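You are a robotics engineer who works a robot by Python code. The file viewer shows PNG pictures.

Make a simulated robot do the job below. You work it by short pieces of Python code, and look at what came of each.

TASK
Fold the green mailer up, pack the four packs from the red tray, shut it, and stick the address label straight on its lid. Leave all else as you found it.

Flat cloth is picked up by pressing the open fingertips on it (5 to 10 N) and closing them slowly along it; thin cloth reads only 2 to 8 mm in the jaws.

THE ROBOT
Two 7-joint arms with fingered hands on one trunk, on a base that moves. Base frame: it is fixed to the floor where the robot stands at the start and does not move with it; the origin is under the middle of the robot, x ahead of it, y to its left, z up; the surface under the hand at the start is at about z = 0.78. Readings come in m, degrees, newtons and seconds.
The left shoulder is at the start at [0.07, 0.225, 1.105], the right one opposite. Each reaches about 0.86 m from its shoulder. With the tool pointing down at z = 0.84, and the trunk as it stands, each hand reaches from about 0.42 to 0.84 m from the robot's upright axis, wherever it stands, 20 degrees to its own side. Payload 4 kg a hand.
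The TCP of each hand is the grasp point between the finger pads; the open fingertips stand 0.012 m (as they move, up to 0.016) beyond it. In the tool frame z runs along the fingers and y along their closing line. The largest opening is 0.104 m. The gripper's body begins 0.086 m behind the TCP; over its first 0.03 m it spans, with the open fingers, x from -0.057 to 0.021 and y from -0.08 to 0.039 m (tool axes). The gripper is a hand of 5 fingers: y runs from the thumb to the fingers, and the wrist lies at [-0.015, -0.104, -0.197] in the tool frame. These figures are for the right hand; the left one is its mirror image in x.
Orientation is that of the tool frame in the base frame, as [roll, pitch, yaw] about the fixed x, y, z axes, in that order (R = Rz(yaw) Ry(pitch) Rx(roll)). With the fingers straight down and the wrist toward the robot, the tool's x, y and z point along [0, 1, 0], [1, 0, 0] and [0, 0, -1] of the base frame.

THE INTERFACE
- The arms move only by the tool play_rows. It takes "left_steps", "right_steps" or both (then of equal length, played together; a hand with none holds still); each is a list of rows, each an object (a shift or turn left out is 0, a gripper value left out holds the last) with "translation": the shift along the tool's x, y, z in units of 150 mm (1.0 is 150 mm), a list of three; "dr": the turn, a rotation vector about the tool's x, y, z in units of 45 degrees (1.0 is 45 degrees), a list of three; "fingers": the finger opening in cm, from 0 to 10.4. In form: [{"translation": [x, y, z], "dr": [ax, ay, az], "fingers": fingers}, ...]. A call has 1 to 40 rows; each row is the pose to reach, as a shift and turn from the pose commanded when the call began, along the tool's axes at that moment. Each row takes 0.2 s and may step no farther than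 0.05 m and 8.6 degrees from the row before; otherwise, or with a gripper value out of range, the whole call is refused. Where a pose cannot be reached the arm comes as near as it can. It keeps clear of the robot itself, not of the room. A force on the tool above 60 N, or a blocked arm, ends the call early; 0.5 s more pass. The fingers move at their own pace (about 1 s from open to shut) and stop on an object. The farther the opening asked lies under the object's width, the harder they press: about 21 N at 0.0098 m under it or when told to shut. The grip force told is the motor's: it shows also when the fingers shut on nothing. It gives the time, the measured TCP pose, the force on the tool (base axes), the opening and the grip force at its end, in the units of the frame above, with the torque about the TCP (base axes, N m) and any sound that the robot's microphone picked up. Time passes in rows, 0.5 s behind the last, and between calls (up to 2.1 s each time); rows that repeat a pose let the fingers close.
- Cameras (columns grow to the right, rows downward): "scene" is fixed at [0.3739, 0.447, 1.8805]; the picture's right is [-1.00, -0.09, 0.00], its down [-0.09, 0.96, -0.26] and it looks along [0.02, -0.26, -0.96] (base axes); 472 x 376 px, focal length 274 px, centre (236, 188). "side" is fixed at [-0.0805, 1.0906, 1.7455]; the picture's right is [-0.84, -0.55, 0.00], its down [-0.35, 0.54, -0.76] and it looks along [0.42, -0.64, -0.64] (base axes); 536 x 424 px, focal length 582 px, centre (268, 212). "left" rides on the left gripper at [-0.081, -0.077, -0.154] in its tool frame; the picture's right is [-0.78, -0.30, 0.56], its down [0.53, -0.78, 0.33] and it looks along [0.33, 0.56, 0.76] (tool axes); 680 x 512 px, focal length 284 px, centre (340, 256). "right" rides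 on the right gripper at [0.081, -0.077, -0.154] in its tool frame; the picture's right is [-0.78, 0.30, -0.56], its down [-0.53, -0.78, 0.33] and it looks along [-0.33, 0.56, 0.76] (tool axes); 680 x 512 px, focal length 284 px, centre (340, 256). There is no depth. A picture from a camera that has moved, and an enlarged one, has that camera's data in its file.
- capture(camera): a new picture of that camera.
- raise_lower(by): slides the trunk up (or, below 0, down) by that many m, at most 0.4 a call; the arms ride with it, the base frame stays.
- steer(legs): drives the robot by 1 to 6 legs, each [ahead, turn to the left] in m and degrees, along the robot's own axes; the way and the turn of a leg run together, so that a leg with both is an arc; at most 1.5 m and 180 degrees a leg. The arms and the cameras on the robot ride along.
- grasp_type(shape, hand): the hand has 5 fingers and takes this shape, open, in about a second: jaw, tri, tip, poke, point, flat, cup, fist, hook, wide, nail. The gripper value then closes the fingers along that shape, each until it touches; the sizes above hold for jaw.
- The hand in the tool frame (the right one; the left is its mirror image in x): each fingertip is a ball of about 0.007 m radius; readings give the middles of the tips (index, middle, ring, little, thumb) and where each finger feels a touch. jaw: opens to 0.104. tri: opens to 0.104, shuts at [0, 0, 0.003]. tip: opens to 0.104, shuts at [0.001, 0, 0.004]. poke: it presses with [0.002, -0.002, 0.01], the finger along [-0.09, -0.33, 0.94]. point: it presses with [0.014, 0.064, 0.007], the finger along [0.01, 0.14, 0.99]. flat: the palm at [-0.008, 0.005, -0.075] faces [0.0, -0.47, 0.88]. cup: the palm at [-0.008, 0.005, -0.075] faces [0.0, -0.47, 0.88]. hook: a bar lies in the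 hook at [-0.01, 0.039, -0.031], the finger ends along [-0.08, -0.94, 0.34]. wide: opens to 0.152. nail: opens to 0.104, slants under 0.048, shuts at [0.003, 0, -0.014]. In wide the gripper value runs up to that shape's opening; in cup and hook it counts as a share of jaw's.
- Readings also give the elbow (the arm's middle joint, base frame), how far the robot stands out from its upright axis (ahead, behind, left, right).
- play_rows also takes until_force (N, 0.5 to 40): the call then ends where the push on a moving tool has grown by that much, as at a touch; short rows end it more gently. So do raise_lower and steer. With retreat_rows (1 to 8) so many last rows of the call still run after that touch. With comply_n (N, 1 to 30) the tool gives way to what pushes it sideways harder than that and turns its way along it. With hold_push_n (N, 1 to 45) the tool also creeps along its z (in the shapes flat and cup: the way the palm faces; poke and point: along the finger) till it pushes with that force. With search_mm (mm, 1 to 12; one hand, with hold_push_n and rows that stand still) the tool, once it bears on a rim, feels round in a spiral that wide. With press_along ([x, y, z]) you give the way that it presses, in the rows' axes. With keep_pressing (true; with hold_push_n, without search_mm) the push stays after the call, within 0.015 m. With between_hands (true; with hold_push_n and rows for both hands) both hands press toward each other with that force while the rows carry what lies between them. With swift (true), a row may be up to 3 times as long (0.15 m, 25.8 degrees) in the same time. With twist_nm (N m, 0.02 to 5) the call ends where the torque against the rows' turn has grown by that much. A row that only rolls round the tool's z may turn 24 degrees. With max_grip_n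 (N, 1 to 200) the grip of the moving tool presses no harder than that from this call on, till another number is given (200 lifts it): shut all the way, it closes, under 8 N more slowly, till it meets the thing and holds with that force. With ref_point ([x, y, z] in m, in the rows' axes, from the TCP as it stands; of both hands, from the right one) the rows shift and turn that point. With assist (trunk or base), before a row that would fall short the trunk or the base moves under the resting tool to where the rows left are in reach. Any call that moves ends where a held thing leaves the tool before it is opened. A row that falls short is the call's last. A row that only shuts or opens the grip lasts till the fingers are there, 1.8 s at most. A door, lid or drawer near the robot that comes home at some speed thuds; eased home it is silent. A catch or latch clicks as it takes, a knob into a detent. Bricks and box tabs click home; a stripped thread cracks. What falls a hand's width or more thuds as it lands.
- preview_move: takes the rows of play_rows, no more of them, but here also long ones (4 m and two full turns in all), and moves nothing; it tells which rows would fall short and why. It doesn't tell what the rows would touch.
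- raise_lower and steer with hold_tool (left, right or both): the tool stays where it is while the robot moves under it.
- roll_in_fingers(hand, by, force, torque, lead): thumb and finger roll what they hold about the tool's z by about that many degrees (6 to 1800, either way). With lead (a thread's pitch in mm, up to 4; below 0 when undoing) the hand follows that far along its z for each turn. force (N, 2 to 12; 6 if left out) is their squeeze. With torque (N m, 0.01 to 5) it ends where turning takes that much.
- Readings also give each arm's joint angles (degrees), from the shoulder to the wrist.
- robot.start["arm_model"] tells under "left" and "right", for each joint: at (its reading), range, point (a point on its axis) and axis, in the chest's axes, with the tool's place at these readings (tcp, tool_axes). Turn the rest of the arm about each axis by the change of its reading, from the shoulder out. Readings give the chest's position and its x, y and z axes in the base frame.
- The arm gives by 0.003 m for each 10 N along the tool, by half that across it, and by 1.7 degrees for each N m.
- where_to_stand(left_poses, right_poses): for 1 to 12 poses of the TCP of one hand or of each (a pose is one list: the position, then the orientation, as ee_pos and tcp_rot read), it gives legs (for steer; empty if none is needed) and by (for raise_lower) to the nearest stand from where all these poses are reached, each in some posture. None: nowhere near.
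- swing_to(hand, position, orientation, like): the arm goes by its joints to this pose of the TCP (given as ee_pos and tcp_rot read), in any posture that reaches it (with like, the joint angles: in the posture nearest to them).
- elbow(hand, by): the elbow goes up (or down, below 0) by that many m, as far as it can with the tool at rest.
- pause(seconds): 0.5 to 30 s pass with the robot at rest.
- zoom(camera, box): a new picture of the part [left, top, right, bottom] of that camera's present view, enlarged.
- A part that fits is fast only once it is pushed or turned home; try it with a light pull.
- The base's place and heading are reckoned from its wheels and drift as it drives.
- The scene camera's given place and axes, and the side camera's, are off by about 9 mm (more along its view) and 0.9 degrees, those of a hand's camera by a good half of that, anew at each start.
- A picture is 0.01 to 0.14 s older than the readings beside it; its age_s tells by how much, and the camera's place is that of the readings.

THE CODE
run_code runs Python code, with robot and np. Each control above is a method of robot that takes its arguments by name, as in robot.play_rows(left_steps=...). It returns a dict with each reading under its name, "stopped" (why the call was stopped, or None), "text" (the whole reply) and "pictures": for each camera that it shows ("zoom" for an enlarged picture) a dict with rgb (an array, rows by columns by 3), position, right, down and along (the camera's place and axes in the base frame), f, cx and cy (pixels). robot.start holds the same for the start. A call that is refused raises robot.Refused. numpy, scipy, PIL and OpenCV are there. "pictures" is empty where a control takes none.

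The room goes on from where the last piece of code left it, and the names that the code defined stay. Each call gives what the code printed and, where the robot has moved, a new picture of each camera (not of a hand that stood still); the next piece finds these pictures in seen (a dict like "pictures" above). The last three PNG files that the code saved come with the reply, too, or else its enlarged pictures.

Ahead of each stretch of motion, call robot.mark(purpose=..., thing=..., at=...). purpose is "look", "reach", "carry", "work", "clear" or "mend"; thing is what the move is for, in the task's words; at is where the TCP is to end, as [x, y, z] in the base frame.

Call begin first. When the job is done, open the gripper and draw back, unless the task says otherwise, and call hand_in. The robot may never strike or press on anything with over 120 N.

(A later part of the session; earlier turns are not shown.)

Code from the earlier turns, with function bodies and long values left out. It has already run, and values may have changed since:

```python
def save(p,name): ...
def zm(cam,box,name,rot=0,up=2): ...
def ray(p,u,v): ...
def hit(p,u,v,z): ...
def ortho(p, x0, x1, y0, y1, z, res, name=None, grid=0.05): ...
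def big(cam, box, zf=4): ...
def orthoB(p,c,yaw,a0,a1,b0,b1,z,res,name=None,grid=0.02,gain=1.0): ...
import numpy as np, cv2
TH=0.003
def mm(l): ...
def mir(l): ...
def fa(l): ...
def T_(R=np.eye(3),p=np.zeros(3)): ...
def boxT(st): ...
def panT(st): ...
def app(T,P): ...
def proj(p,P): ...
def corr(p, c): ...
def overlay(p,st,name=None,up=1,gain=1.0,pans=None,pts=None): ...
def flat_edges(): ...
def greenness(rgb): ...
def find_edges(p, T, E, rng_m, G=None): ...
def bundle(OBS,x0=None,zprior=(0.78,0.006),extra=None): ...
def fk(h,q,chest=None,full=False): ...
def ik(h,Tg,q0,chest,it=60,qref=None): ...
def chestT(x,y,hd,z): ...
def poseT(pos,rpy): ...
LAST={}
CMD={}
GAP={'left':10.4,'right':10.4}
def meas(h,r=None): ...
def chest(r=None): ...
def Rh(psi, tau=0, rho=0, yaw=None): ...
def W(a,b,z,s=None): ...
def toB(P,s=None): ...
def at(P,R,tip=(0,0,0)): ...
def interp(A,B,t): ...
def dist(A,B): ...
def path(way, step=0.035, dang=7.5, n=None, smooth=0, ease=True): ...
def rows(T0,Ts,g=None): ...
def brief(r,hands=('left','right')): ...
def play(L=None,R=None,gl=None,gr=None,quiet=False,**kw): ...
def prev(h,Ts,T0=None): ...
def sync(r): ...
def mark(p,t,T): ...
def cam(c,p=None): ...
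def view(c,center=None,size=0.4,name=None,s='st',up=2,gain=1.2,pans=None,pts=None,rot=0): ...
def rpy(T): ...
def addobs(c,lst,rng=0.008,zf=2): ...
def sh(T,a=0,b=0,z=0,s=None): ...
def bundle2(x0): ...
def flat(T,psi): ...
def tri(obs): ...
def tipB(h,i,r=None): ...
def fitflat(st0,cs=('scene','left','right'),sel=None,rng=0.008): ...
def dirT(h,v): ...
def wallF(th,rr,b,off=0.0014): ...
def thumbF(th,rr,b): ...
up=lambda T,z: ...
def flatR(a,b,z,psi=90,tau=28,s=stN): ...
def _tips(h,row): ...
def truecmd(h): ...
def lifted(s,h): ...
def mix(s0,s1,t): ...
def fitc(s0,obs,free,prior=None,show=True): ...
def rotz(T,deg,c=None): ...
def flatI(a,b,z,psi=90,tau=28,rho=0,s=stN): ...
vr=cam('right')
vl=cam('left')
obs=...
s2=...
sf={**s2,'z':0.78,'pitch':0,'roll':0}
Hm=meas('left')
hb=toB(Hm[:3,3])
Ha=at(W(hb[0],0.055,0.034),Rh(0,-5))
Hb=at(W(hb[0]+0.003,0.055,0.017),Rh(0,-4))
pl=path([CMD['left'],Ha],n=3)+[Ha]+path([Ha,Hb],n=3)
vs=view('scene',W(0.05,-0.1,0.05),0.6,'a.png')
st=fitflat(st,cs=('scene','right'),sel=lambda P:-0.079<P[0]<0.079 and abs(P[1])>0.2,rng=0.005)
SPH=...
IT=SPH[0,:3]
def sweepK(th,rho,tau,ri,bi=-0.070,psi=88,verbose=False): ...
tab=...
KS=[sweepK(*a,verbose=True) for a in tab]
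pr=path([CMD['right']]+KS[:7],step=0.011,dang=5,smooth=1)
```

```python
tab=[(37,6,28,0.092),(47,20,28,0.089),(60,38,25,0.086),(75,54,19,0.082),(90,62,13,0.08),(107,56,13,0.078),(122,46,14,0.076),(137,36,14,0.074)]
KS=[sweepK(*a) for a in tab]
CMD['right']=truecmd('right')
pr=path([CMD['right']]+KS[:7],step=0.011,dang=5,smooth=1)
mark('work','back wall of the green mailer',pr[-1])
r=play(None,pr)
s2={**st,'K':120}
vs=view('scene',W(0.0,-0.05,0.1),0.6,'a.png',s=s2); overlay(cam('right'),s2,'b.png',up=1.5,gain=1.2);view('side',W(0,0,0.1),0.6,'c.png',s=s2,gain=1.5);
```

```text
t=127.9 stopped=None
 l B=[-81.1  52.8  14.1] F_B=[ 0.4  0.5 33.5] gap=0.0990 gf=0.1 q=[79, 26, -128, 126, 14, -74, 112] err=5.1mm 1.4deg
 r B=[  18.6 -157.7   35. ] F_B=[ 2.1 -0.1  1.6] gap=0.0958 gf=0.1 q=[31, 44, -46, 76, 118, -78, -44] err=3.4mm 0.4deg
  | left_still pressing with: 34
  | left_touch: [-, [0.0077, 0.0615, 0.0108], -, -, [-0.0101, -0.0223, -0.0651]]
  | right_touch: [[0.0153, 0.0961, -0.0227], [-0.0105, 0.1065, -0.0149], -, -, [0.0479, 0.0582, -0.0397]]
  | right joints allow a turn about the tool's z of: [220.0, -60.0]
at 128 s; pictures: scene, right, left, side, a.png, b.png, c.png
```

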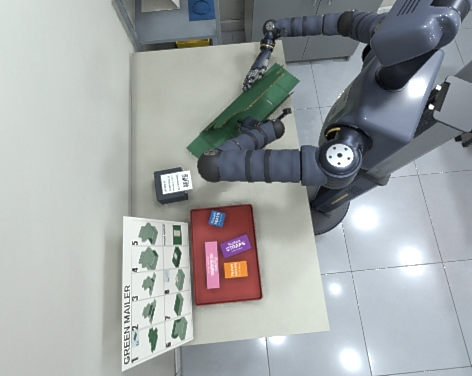

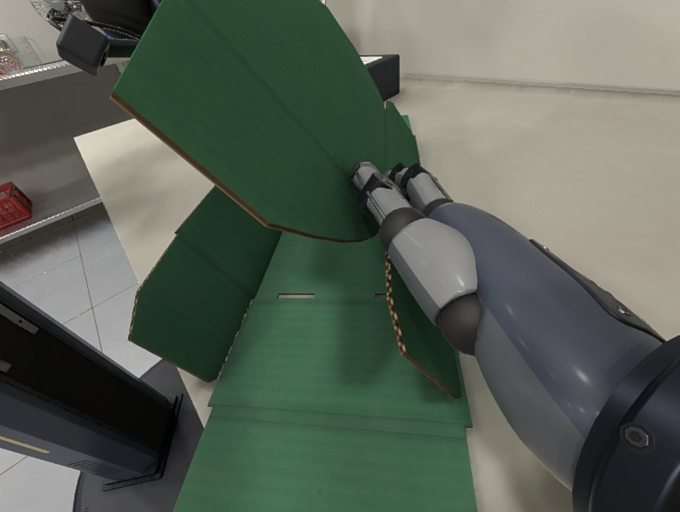

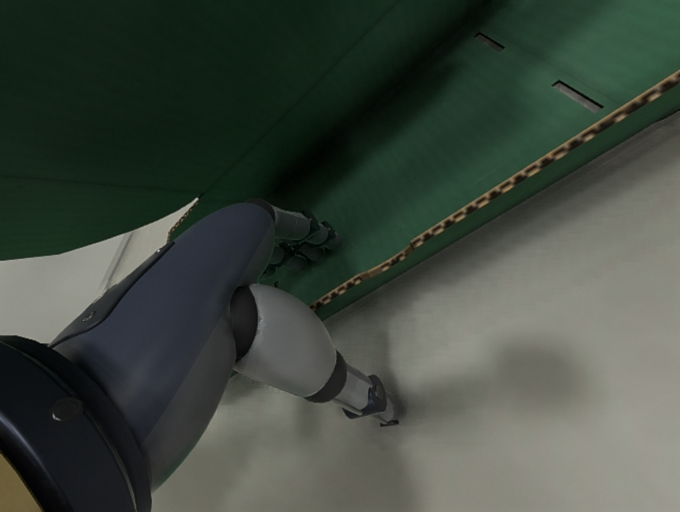

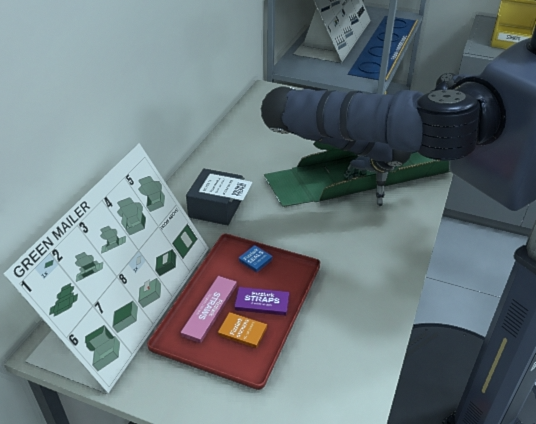

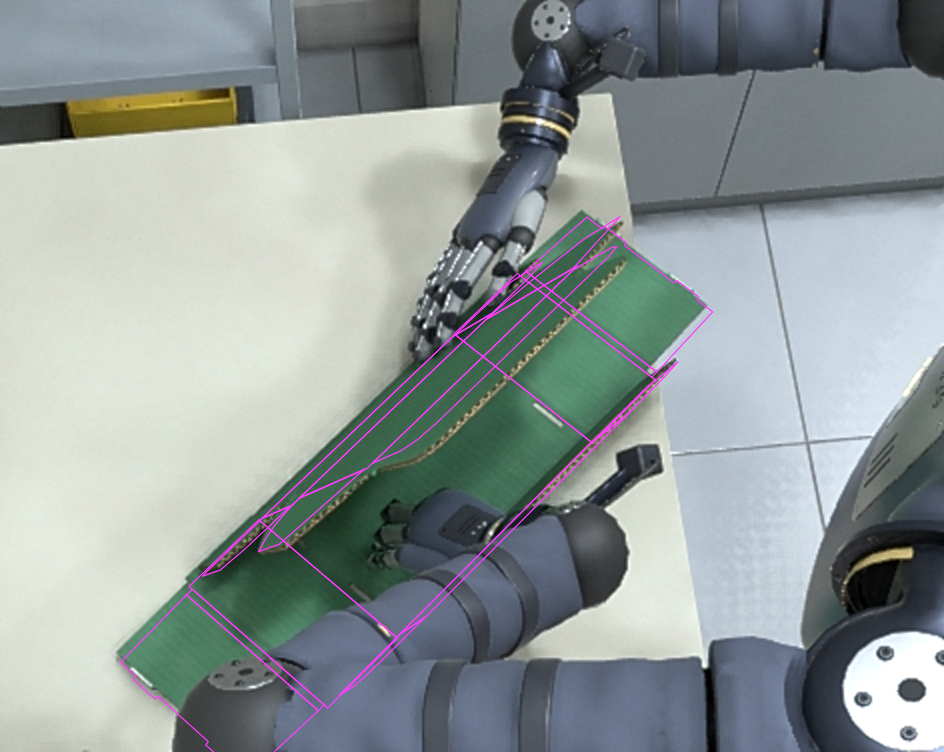

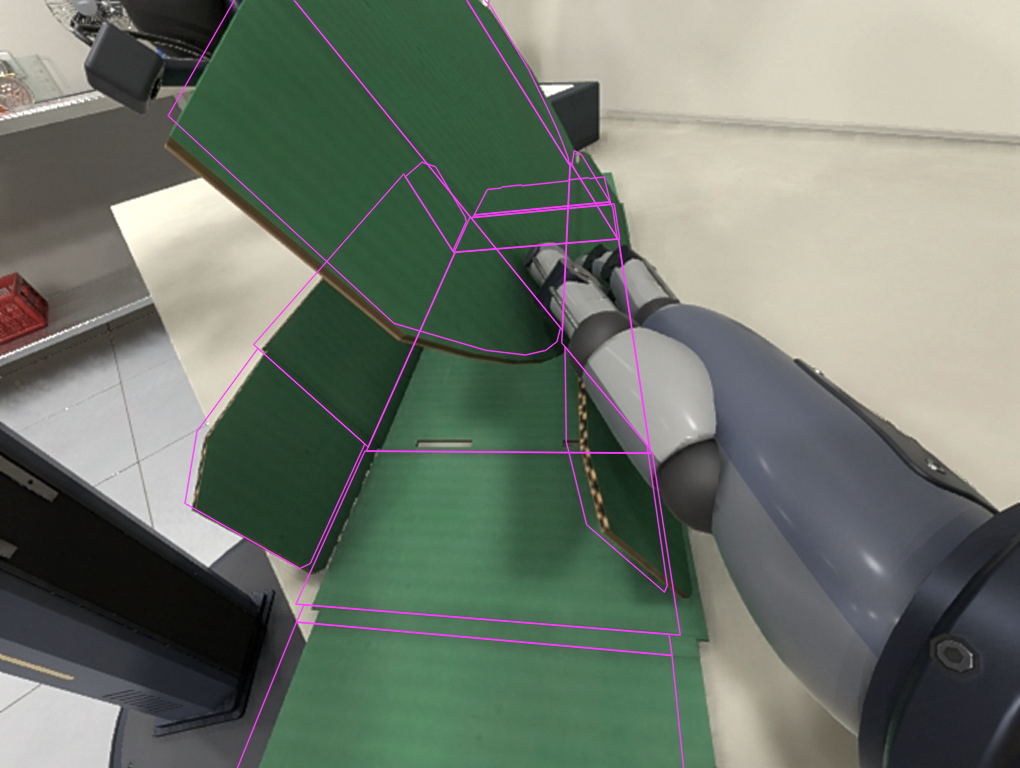

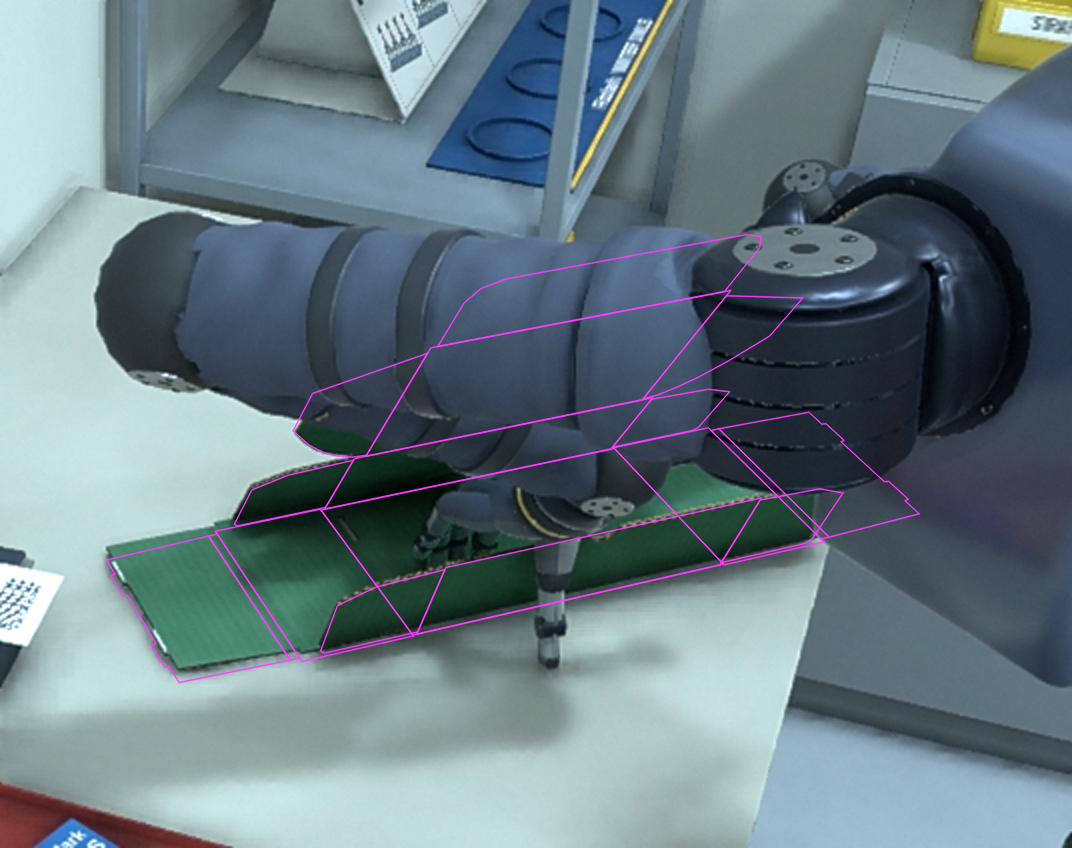

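```python
st=fitflat(st,cs=('scene','right','side'),sel=lambda P:-0.079<P[0]<0.079 and abs(P[1])>0.2,rng=0.008)
Ka=sweepK(130,40,14,0.075,verbose=True); Kb=sweepK(139,34,14,0.075,verbose=True)
pr=path([CMD['right'],Ka,Kb],step=0.006,dang=4)
mark('work','back wall of the green mailer',pr[-1])
r=play(None,pr+[pr[-1]]*3)
overlay(cam('right'),{**st,'K':138},'b.png',up=1.5,gain=1.2)
back=[sweepK(122,44,14,0.076),sweepK(105,50,14,0.078),sweepK(85,50,16,0.08),sweepK(66,45,20,0.082,bi=-0.085)]
pr=path([CMD['right']]+back,step=0.014,dang=6,smooth=1)
mark('clear','back wall of the green mailer',pr[-1])
r=play(None,pr)
s2={**st,'K':72}
vs=view('scene',W(0.05,-0.05,0.1),0.6,'a.png',s=s2); overlay(cam('right'),s2,'c.png',up=1.5,gain=1.2);
```

```text
fit [  0.4061  -0.1836 -37.0697] [36, 12, 26] med 0.72 shift [ 7.5 -0.7  0. ]
130 lead 0 r=75 soft -9.0 low 20.0 idx [ 38. -70.  64.]
139 lead 0 r=75 soft -10.0 low 19.0 idx [ 28. -70.  57.]
t=130.0 stopped=None
 l B=[-87.2  53.1  12.6] F_B=[ 4.   0.9 32.9] gap=0.0956 gf=0.0 q=[79, 26, -128, 126, 14, -74, 112] err=7.0mm 1.7deg
 r B=[   8.9 -159.4   15.4] F_B=[2.6 1.4 3.1] gap=0.0000 gf=0.0 q=[27, 47, -44, 84, 112, -70, -50] err=2.6mm 0.4deg
  | left_mean force: [2.65, -1.18, 33.7]
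  | left_still pressing with: 34
  | left_touch: [-, [0.0092, 0.0597, 0.0114], -, -, -]
  | right_mean force: [1.75, -0.06, 2.69]
  | right_touch: [[0.0133, 0.0961, -0.0206], [-0.0101, 0.1049, -0.0134], -, -, -]
  | right joints allow a turn about the tool's z of: [210.0, -120.0]
t=133.1 stopped=None
 l B=[-87.2  53.3  12.6] F_B=[ 3.7  0.9 33.4] gap=0.0991 gf=0.1 q=[79, 26, -128, 126, 15, -74, 112] err=7.0mm 1.7deg
 r B=[  88.8 -168.4   28.1] F_B=[-0.2 -0.2 -0.4] gap=0.0960 gf=0.1 q=[40, 36, -44, 52, 120, -86, -54] err=1.7mm 0.2deg
  | left_still pressing with: 34
  | left_touch: [-, [0.0081, 0.0603, 0.0112], -, -, [-0.0099, -0.0217, -0.0652]]
  | right_touch: [-, -, -, -, [0.048, 0.0593, -0.0399]]
  | right joints allow a turn about the tool's z of: [190.0, -20.0]
at 133 s; pictures: scene, right, side, b.png, a.png, c.png
```

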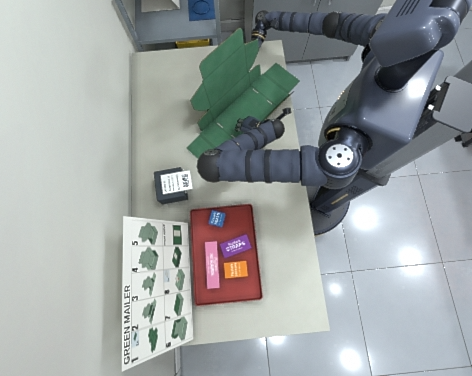

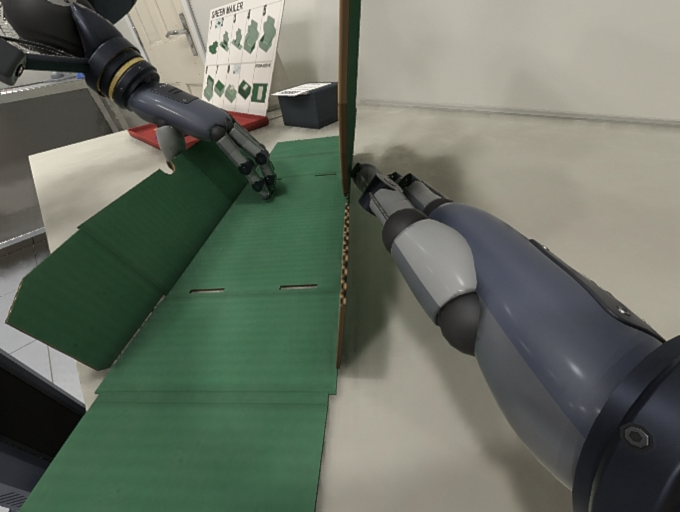

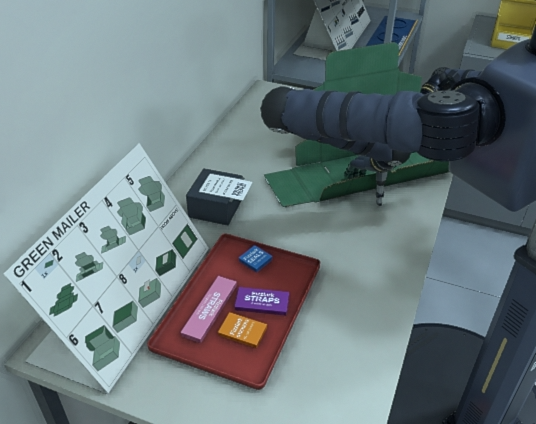

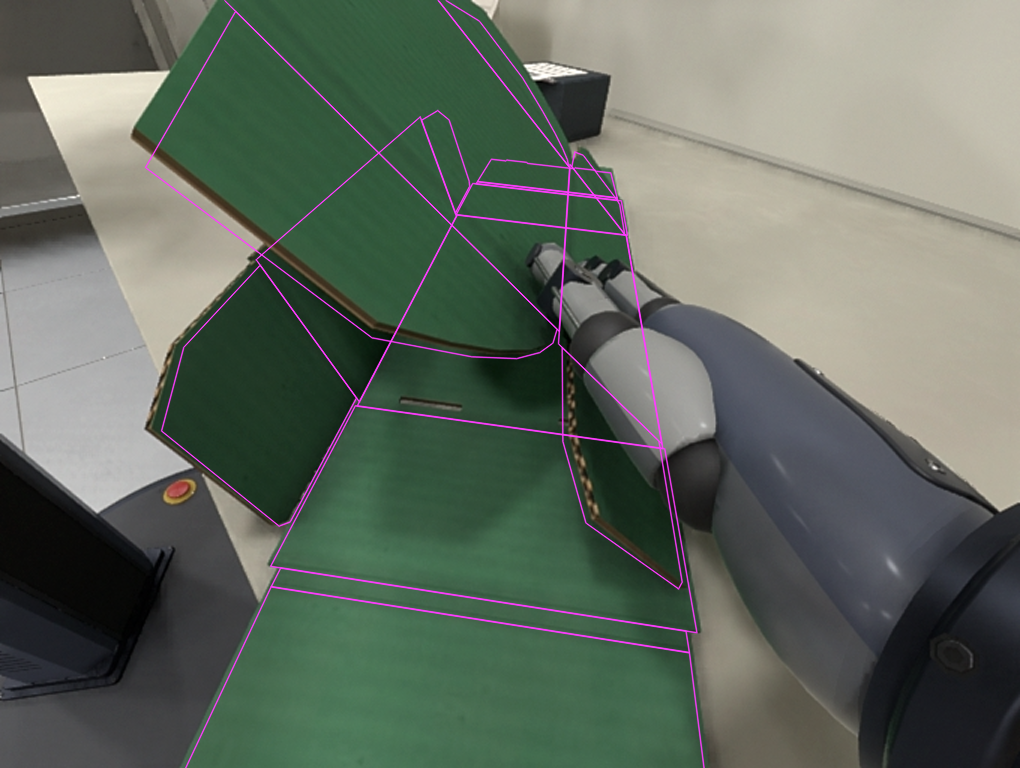

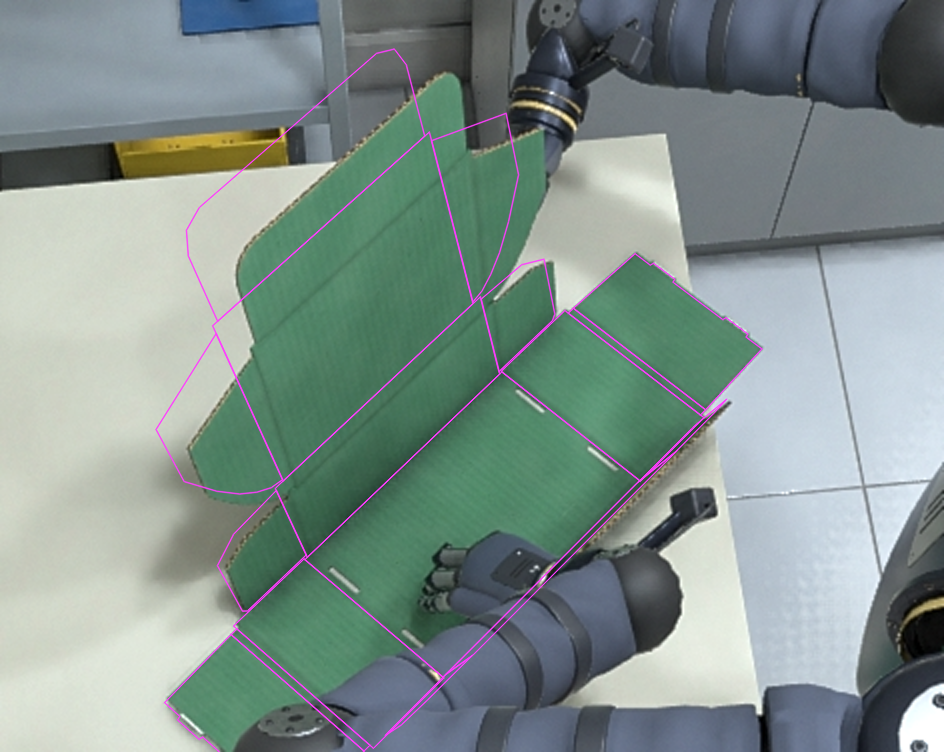

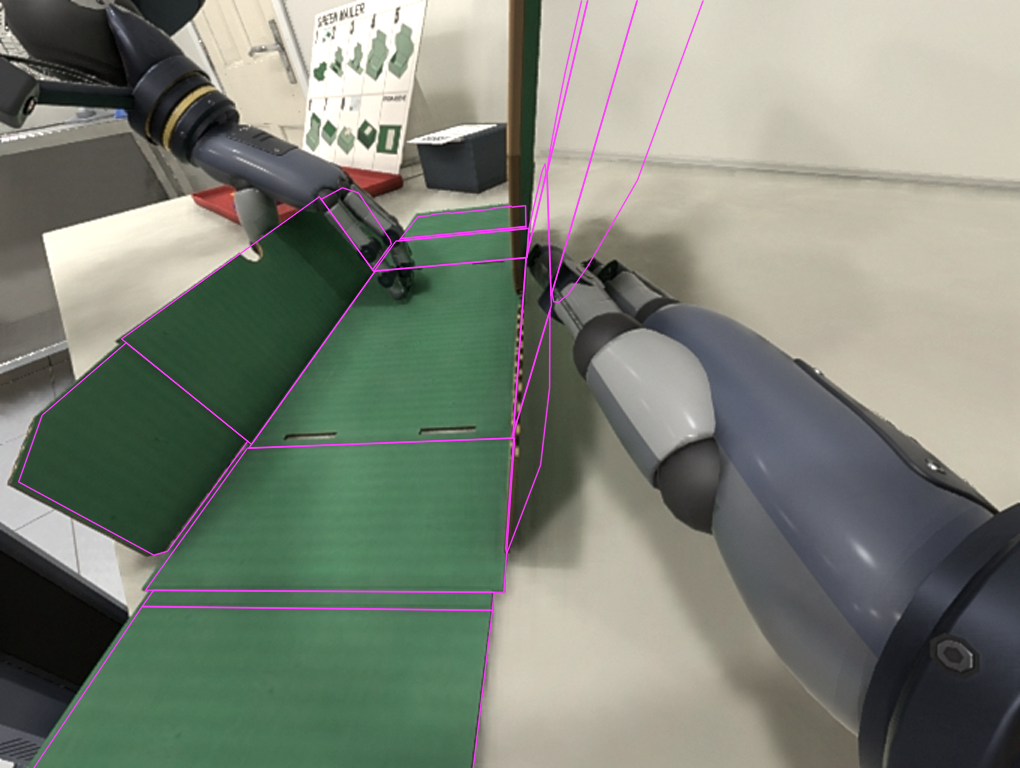

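```python
def earpt(n,thw,phi,d,z,off):
    # point 'off' outside the ear's outer face, d from its crease, at height z (box frame)
    w=n[1]; sb=1 if n[2]=='L' else -1; sa=1 if w=='K' else -1
    s={'x':0,'y':0,'z':0,'yaw':0,w:thw,n:phi}; T=panT(s)[n]
    f=lambda rr: app(T,[sa*(0.0794+rr),sb*(0.1212+d),TH/2-off])
    rr=(z-f(0)[2])/(f(1)[2]-f(0)[2]); return f(rr),rr
def thumb_tip(g): return np.array([0,-(g/2+0.008),0.002])
def index_tip(g,h='right'): return np.array([0.006 if h=='right' else -0.006,g/2+0.007,0.004])
def mid_tip(g,h='right'): return np.array([-0.011 if h=='right' else 0.011,g/2+0.007,0.004])
def gpath(way,gs,**kw):
    # path with a gripper value carried along
    Ts=path(way,**kw); P=np.array([w[:3,3] for w in way]); out=[];k=0
    c=[0]
    for i in range(len(way)-1):
        d,a=dist(way[i],way[i+1]); c.append(c[-1]+max(d/kw.get('step',0.035),a/kw.get('dang',7.5),1e-6))
    n=len(Ts); w=np.ones(n)
    if kw.get('ease',True) and n>4: w[0]=w[-1]=0.55
    return Ts,list(np.interp(np.cumsum(w)/w.sum()*c[-1],c,gs))
Rb=Rh(0,0,80)
wayB=[];gB=[]
for thw,phi,d,off,g in((76,0,0.062,0.024,0.02),(84,10,0.062,0.009,0.02),(90,35,0.06,0.009,0.055),(88,62,0.058,0.009,0.075),(82,90,0.055,0.009,0.075),(81,118,0.05,0.009,0.055),(83,138,0.046,0.009,0.035),(84,152,0.045,0.009,0.022)):
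    p,rr=earpt('eKR',thw,phi,d,0.059,off); wayB.append(at(W(*p),Rb,thumb_tip(g))); gB.append(g*100); print(phi,np.round(p*1000),round(rr,3),'fingers a',round(p[0]+g+0.015,3))
Rf=Rh(10,0,45)
wayF=[];gF=[]
for thw,phi,d,off,g in((66,0,0.06,0.024,0.01),(78,10,0.06,0.009,0.01),(88,35,0.058,0.009,0.05),(85,62,0.056,0.009,0.075),(75,90,0.054,0.009,0.075),(76,118,0.05,0.009,0.055),(81,138,0.046,0.009,0.035),(84,152,0.045,0.009,0.022)):
    p,rr=earpt('eFR',thw,phi,d,0.056,off); wayF.append(at(W(*p),Rf,index_tip(g))); gF.append(g*100); print(phi,np.round(p*1000),round(rr,3),'thumb a',round(p[0]-g-0.015,3))
Rout=sh(CMD['right'],a=0.02,b=-0.17,z=0.012)
seq=[sh(CMD['right'],a=0.015,b=-0.03),Rout,sh(wayB[0],b=-0.06)]+wayB+[sh(wayB[4],b=-0.09),sh(wayF[0],b=-0.05,z=0.02)]+wayF
print(prev('right',seq)[:500])
print(np.round(toB(Rout[:3,3])*1000), dist(Rout,sh(wayB[0],b=-0.06)))
```

```text
0 [ 119. -183.   59.] 0.065 fingers a 0.154
10 [  84. -184.   59.] 0.058 fingers a 0.119
35 [  52. -176.   59.] 0.058 fingers a 0.122
62 [  34. -156.   59.] 0.056 fingers a 0.124
90 [  32. -130.   59.] 0.05 fingers a 0.122
118 [  40. -106.   59.] 0.051 fingers a 0.11
138 [ 49. -93.  59.] 0.053 fingers a 0.099
152 [ 56. -86.  59.] 0.055 fingers a 0.093
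0 [-130. -181.   56.] 0.07 thumb a -0.155
10 [ -89. -182.   56.] 0.055 thumb a -0.114
35 [ -55. -174.   56.] 0.054 thumb a -0.12
62 [ -39. -155.   56.] 0.051 thumb a -0.129
90 [ -38. -130.   56.] 0.042 thumb a -0.128
118 [ -43. -106.   56.] 0.044 thumb a -0.113
138 [-50. -93.  56.] 0.049 thumb a -0.1
152 [-56. -86.  56.] 0.052 thumb a -0.093
every row is in reach
right fingertips at the last pose, as now bent (base frame): [[0.372, -0.268, 0.86], [0.374, -0.28, 0.837], [0.359, -0.296, 0.829], [0.329, -0.308, 0.821], [0.339, -0.246, 0.897]]
[ 108. -337.   39.] (np.float64(0.09863862839290248), np.float64(77.86294427604584))
at 133 s; pictures: scene, side
```

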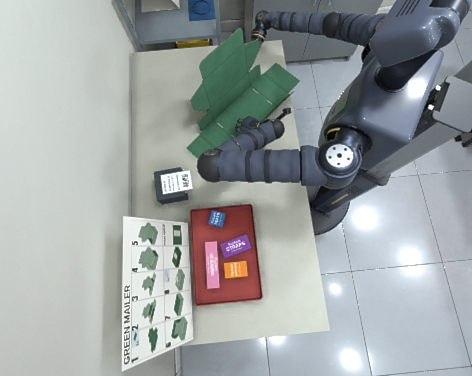

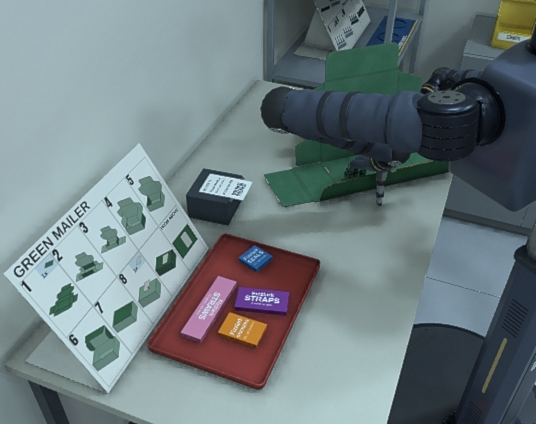

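```python
R0=at(W(0.135,-0.245,0.064),Rb)
pr=path([CMD['right'],sh(CMD['right'],a=0.022,b=-0.015,z=0.006),R0],smooth=1,step=0.025,dang=8)
mark('reach','right back ear of the green mailer',R0)
r=play(None,pr)
r=robot.grasp_type(shape='jaw',hand='right'); LAST['r']=r; GAP['right']=10.4
s2={**st,'K':75,'F':67}
vs=view('scene',W(0.05,-0.05,0.1),0.6,'a.png',s=s2); vr=cam('right'); vr['up']=1.5; overlay(vr,s2,'c.png',up=1.5,gain=1.2);
```

```text
t=135.9 stopped=None
 l B=[-87.5  52.9  13.9] F_B=[ 1.5  0.5 34.1] gap=0.0990 gf=0.1 q=[79, 26, -128, 126, 15, -74, 112] err=6.1mm 1.6deg
 r B=[ 134.9 -244.7   64.5] F_B=[ 0.8 -0.4 -0.9] gap=0.0960 gf=0.1 q=[-6, 43, -7, 84, 140, -36, -21] err=0.6mm 0.1deg
  | left_still pressing with: 34
  | left_touch: [-, [0.0091, 0.0602, 0.0107], -, -, -]
  | right joints allow a turn about the tool's z of: [170.0, -80.0]
at 137 s; pictures: scene, right, side, a.png, c.png
```

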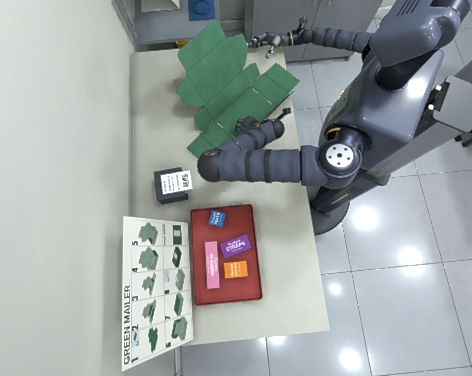

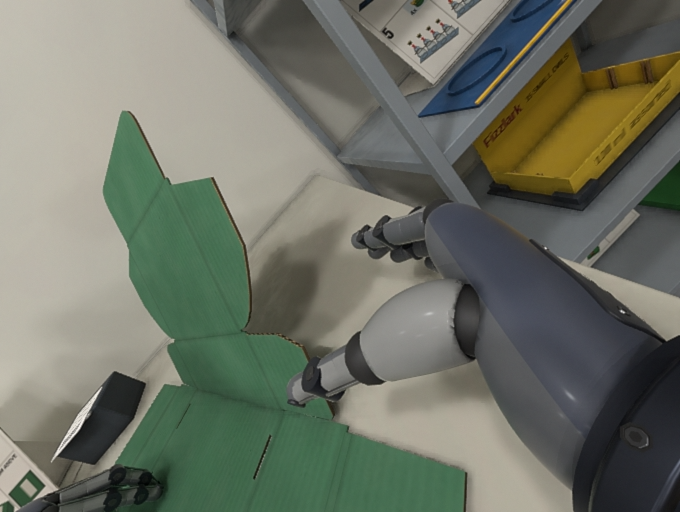

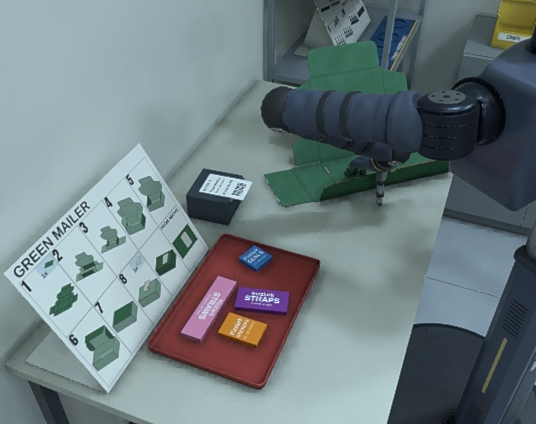

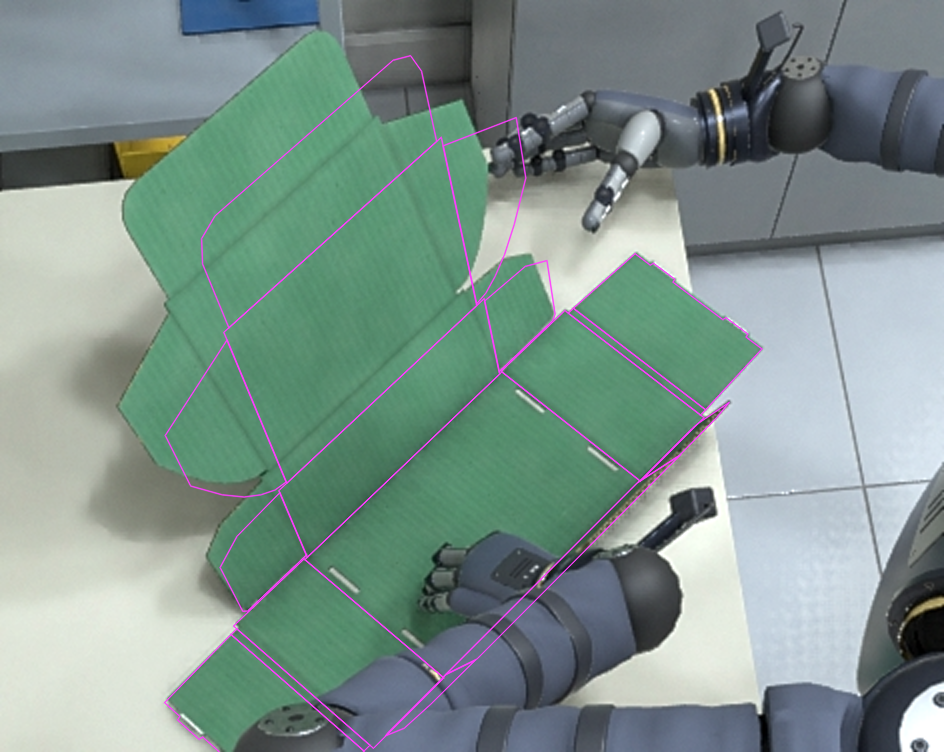

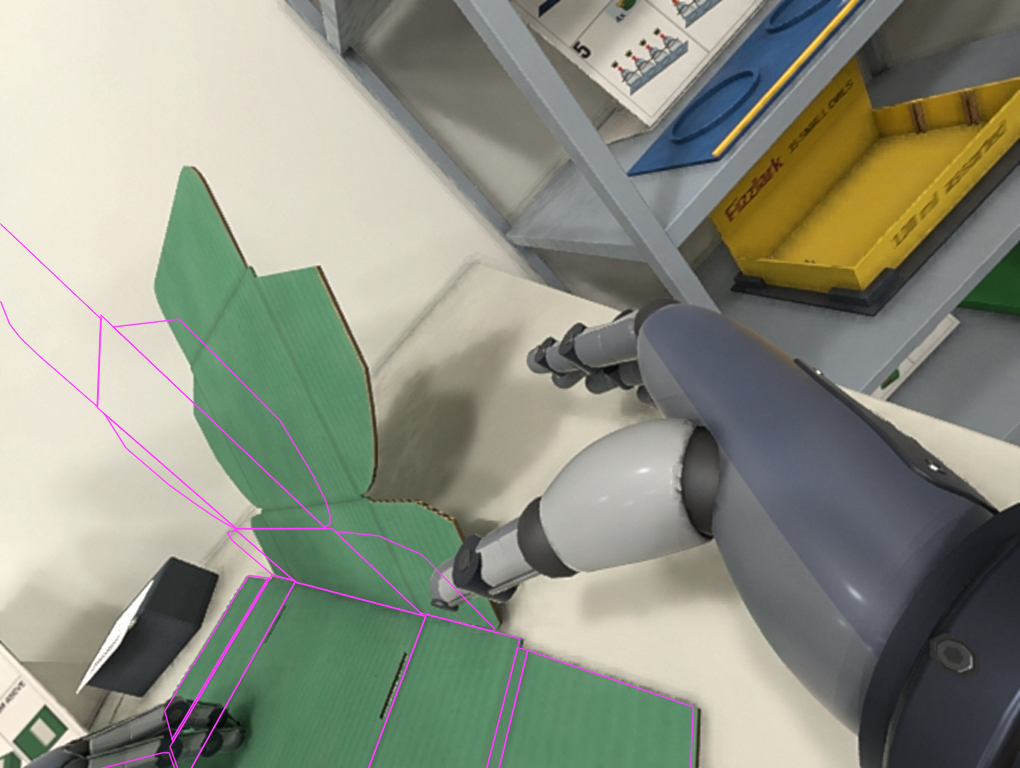

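```python
obs=[(vs,462,100,'dR',(285,-188)),(vs,118,407,'dL',(285,188)),(vs,158,466,'dL',(232,188)),(vs,530,253,'eKR',(145,-197)),(vs,206,558,'eKL',(145,197)),(vs,165,302,'lid',(319,113)),
(vr,322,267,'dR',(285,-188)),(vr,369,368,'dR',(232,-188)),(vr,457,519,'eKR',(145,-197)),(vr,365,497,'K',(163.5,-118)),(vs,728,402,'eFR',(-145,-197))]
s2=fitc({**st,'K':60,'F':67},obs,['F','K','lid','eKR','dR','dL'],prior={'eKR':5,'dR':8,'dL':8})
va=view('scene',W(0.2,0,0.25),0.25,None,s=None); c0=robot.capture(camera='scene'); print(c0.get('clock'),c0['text'][:100])
st.update(K=s2['K'],F=s2['F'],lid=s2['lid'])
overlay(va,s2,'a.png',up=2);
```

```text
{'F': (67.8, 1.4), 'K': (56.4, 1.0), 'lid': (1.1, 1.7), 'eKR': (-2.2, 1.7), 'dR': (-0.3, 1.7), 'dL': (2.0, 2.2)} res mm [3.1 2.  1.  2.7 0.8 2.4 2.1 1.  1.3 0.9 0.5]
None taken
at 137 s; pictures: a.png
```

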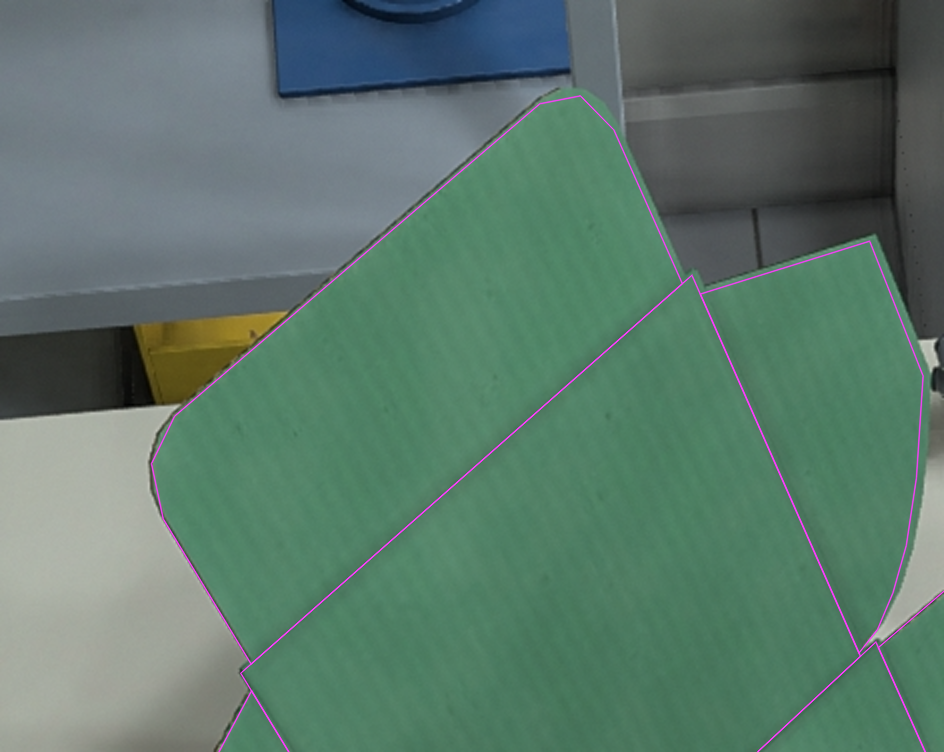

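```python
wayB=[];gB=[]
for thw,phi,d,off,g,psi,rho,z in((56,0,0.052,0.021,0.015,15,72,0.054),(74,4,0.052,0.009,0.015,18,74,0.055),(88,14,0.051,0.009,0.018,22,76,0.057),(90,38,0.049,0.009,0.036,25,78,0.058),(86,64,0.046,0.009,0.05,27,80,0.058),(84,90,0.045,0.009,0.048,25,80,0.058),(84,118,0.044,0.009,0.038,20,80,0.058),(85,142,0.043,0.009,0.026,14,80,0.058),(86,160,0.043,0.009,0.015,10,80,0.058)):
    p,rr=earpt('eKR',thw,phi,d,z,off); T=at(W(*p),Rh(psi,0,rho),thumb_tip(g)); wayB.append(T); gB.append(g*100)
    print(phi,np.round(p*1000),round(rr,3),'index',np.round(toB(app(T,index_tip(g)))*1000),'low',np.round(toB(app(T,[[-0.05,g/2+0.01,-0.013],[-0.058,0.02,-0.05]]))[:,2]*1000),'palm top',np.round(toB(app(T,[0.024,0.0,-0.08]))*1000))
pre=sh(wayB[0],b=-0.045,a=0.004,z=0.004)
pr,gr=gpath([CMD['right'],pre,wayB[0]],[10.4,1.5,1.5],step=0.012,dang=4); gr=list(np.minimum(gr,np.linspace(9,-8,len(gr)).clip(1.5)))
p2,g2=gpath(wayB,gB,step=0.008,dang=4)
print(len(pr),len(p2),np.round(gr,1),prev('right',pr+p2)[:200])
```

```text
0 [ 140. -173.   54.] 0.078 index [ 168. -162.   59.] low [11. 15.] palm top [ 173. -237.  102.]
4 [ 100. -174.   55.] 0.057 index [ 128. -161.   60.] low [11. 14.] palm top [ 137. -238.  101.]
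14 [  78. -173.   57.] 0.055 index [ 107. -157.   62.] low [12. 13.] palm top [ 121. -235.  100.]
38 [  56. -165.   58.] 0.057 index [ 101. -141.   63.] low [12. 12.] palm top [ 112. -223.   99.]
64 [  46. -149.   58.] 0.054 index [ 102. -117.   64.] low [11. 10.] palm top [ 110. -203.   96.]
90 [  40. -130.   58.] 0.052 index [  96. -101.   64.] low [11. 10.] palm top [ 101. -186.   96.]
118 [  42. -108.   58.] 0.052 index [ 91. -87.  64.] low [11. 10.] palm top [  94. -171.   96.]
142 [ 51. -93.  58.] 0.054 index [ 90. -80.  64.] low [11. 10.] palm top [  90. -162.   96.]
160 [ 60. -84.  58.] 0.055 index [ 89. -76.  64.] low [11. 10.] palm top [  89. -157.   96.]
10 21 [9.  7.1 5.2 3.3 1.5 1.5 1.5 1.5 1.5 1.5] every row is in reach
right fingertips at the last pose, as now bent (base frame): [[0.47, -0.318, 0.844], [0.471, -0.321, 0.827], [0.471, -0.33, 0.811], [0.457, -0.35, 0.798], [0.37, -0.267, 0.845]]
at 137 s; pictures: scene, side
```

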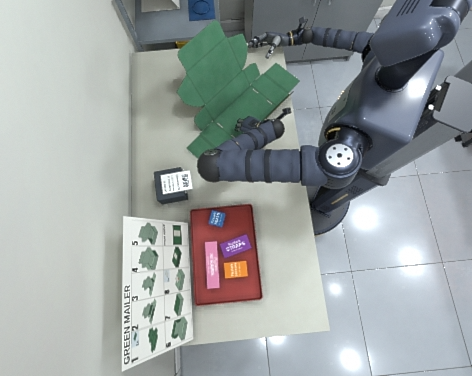

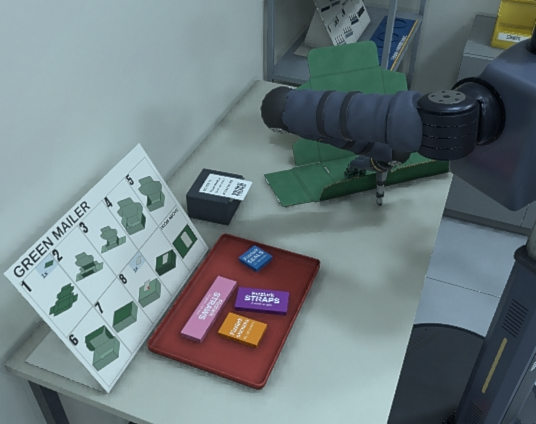

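```python
mark('reach','right back ear of the green mailer',pr[-1])
r=play(None,pr,gr=gr,quiet=True)
mark('work','right back ear of the green mailer',p2[-1])
r=play(None,p2+[p2[-1]],gr=g2)
s2={**st,'K':86,'eKR':158}
vs=view('scene',W(0.05,-0.1,0.06),0.35,'a.png',s=s2); vr=cam('right'); vr['up']=1.5; overlay(vr,s2,'c.png',up=1.5,gain=1.2);
```

```text
t=144.1 stopped=None
 l B=[-88.1  53.   14.1] F_B=[ 3.3  0.4 33.7] gap=0.0990 gf=0.0 q=[79, 26, -128, 126, 14, -74, 112] err=5.5mm 1.6deg
 r B=[ 76.6 -84.4  57.6] F_B=[0.1 0.7 1.2] gap=0.0189 gf=7.8 q=[1, 35, -24, 93, 127, -26, -14] err=1.8mm 0.3deg
  | left_still pressing with: 34
  | left_touch: [-, [0.0081, 0.0588, 0.011], -, -, [-0.01, -0.0217, -0.0653]]
  | right_touch: [[0.0066, 0.009, 0.0043], -, -, -, [0.0004, -0.0045, 0.0014]]
  | right joints allow a turn about the tool's z of: [20.0, -110.0]
at 144 s; pictures: scene, right, left, side, a.png, c.png
```

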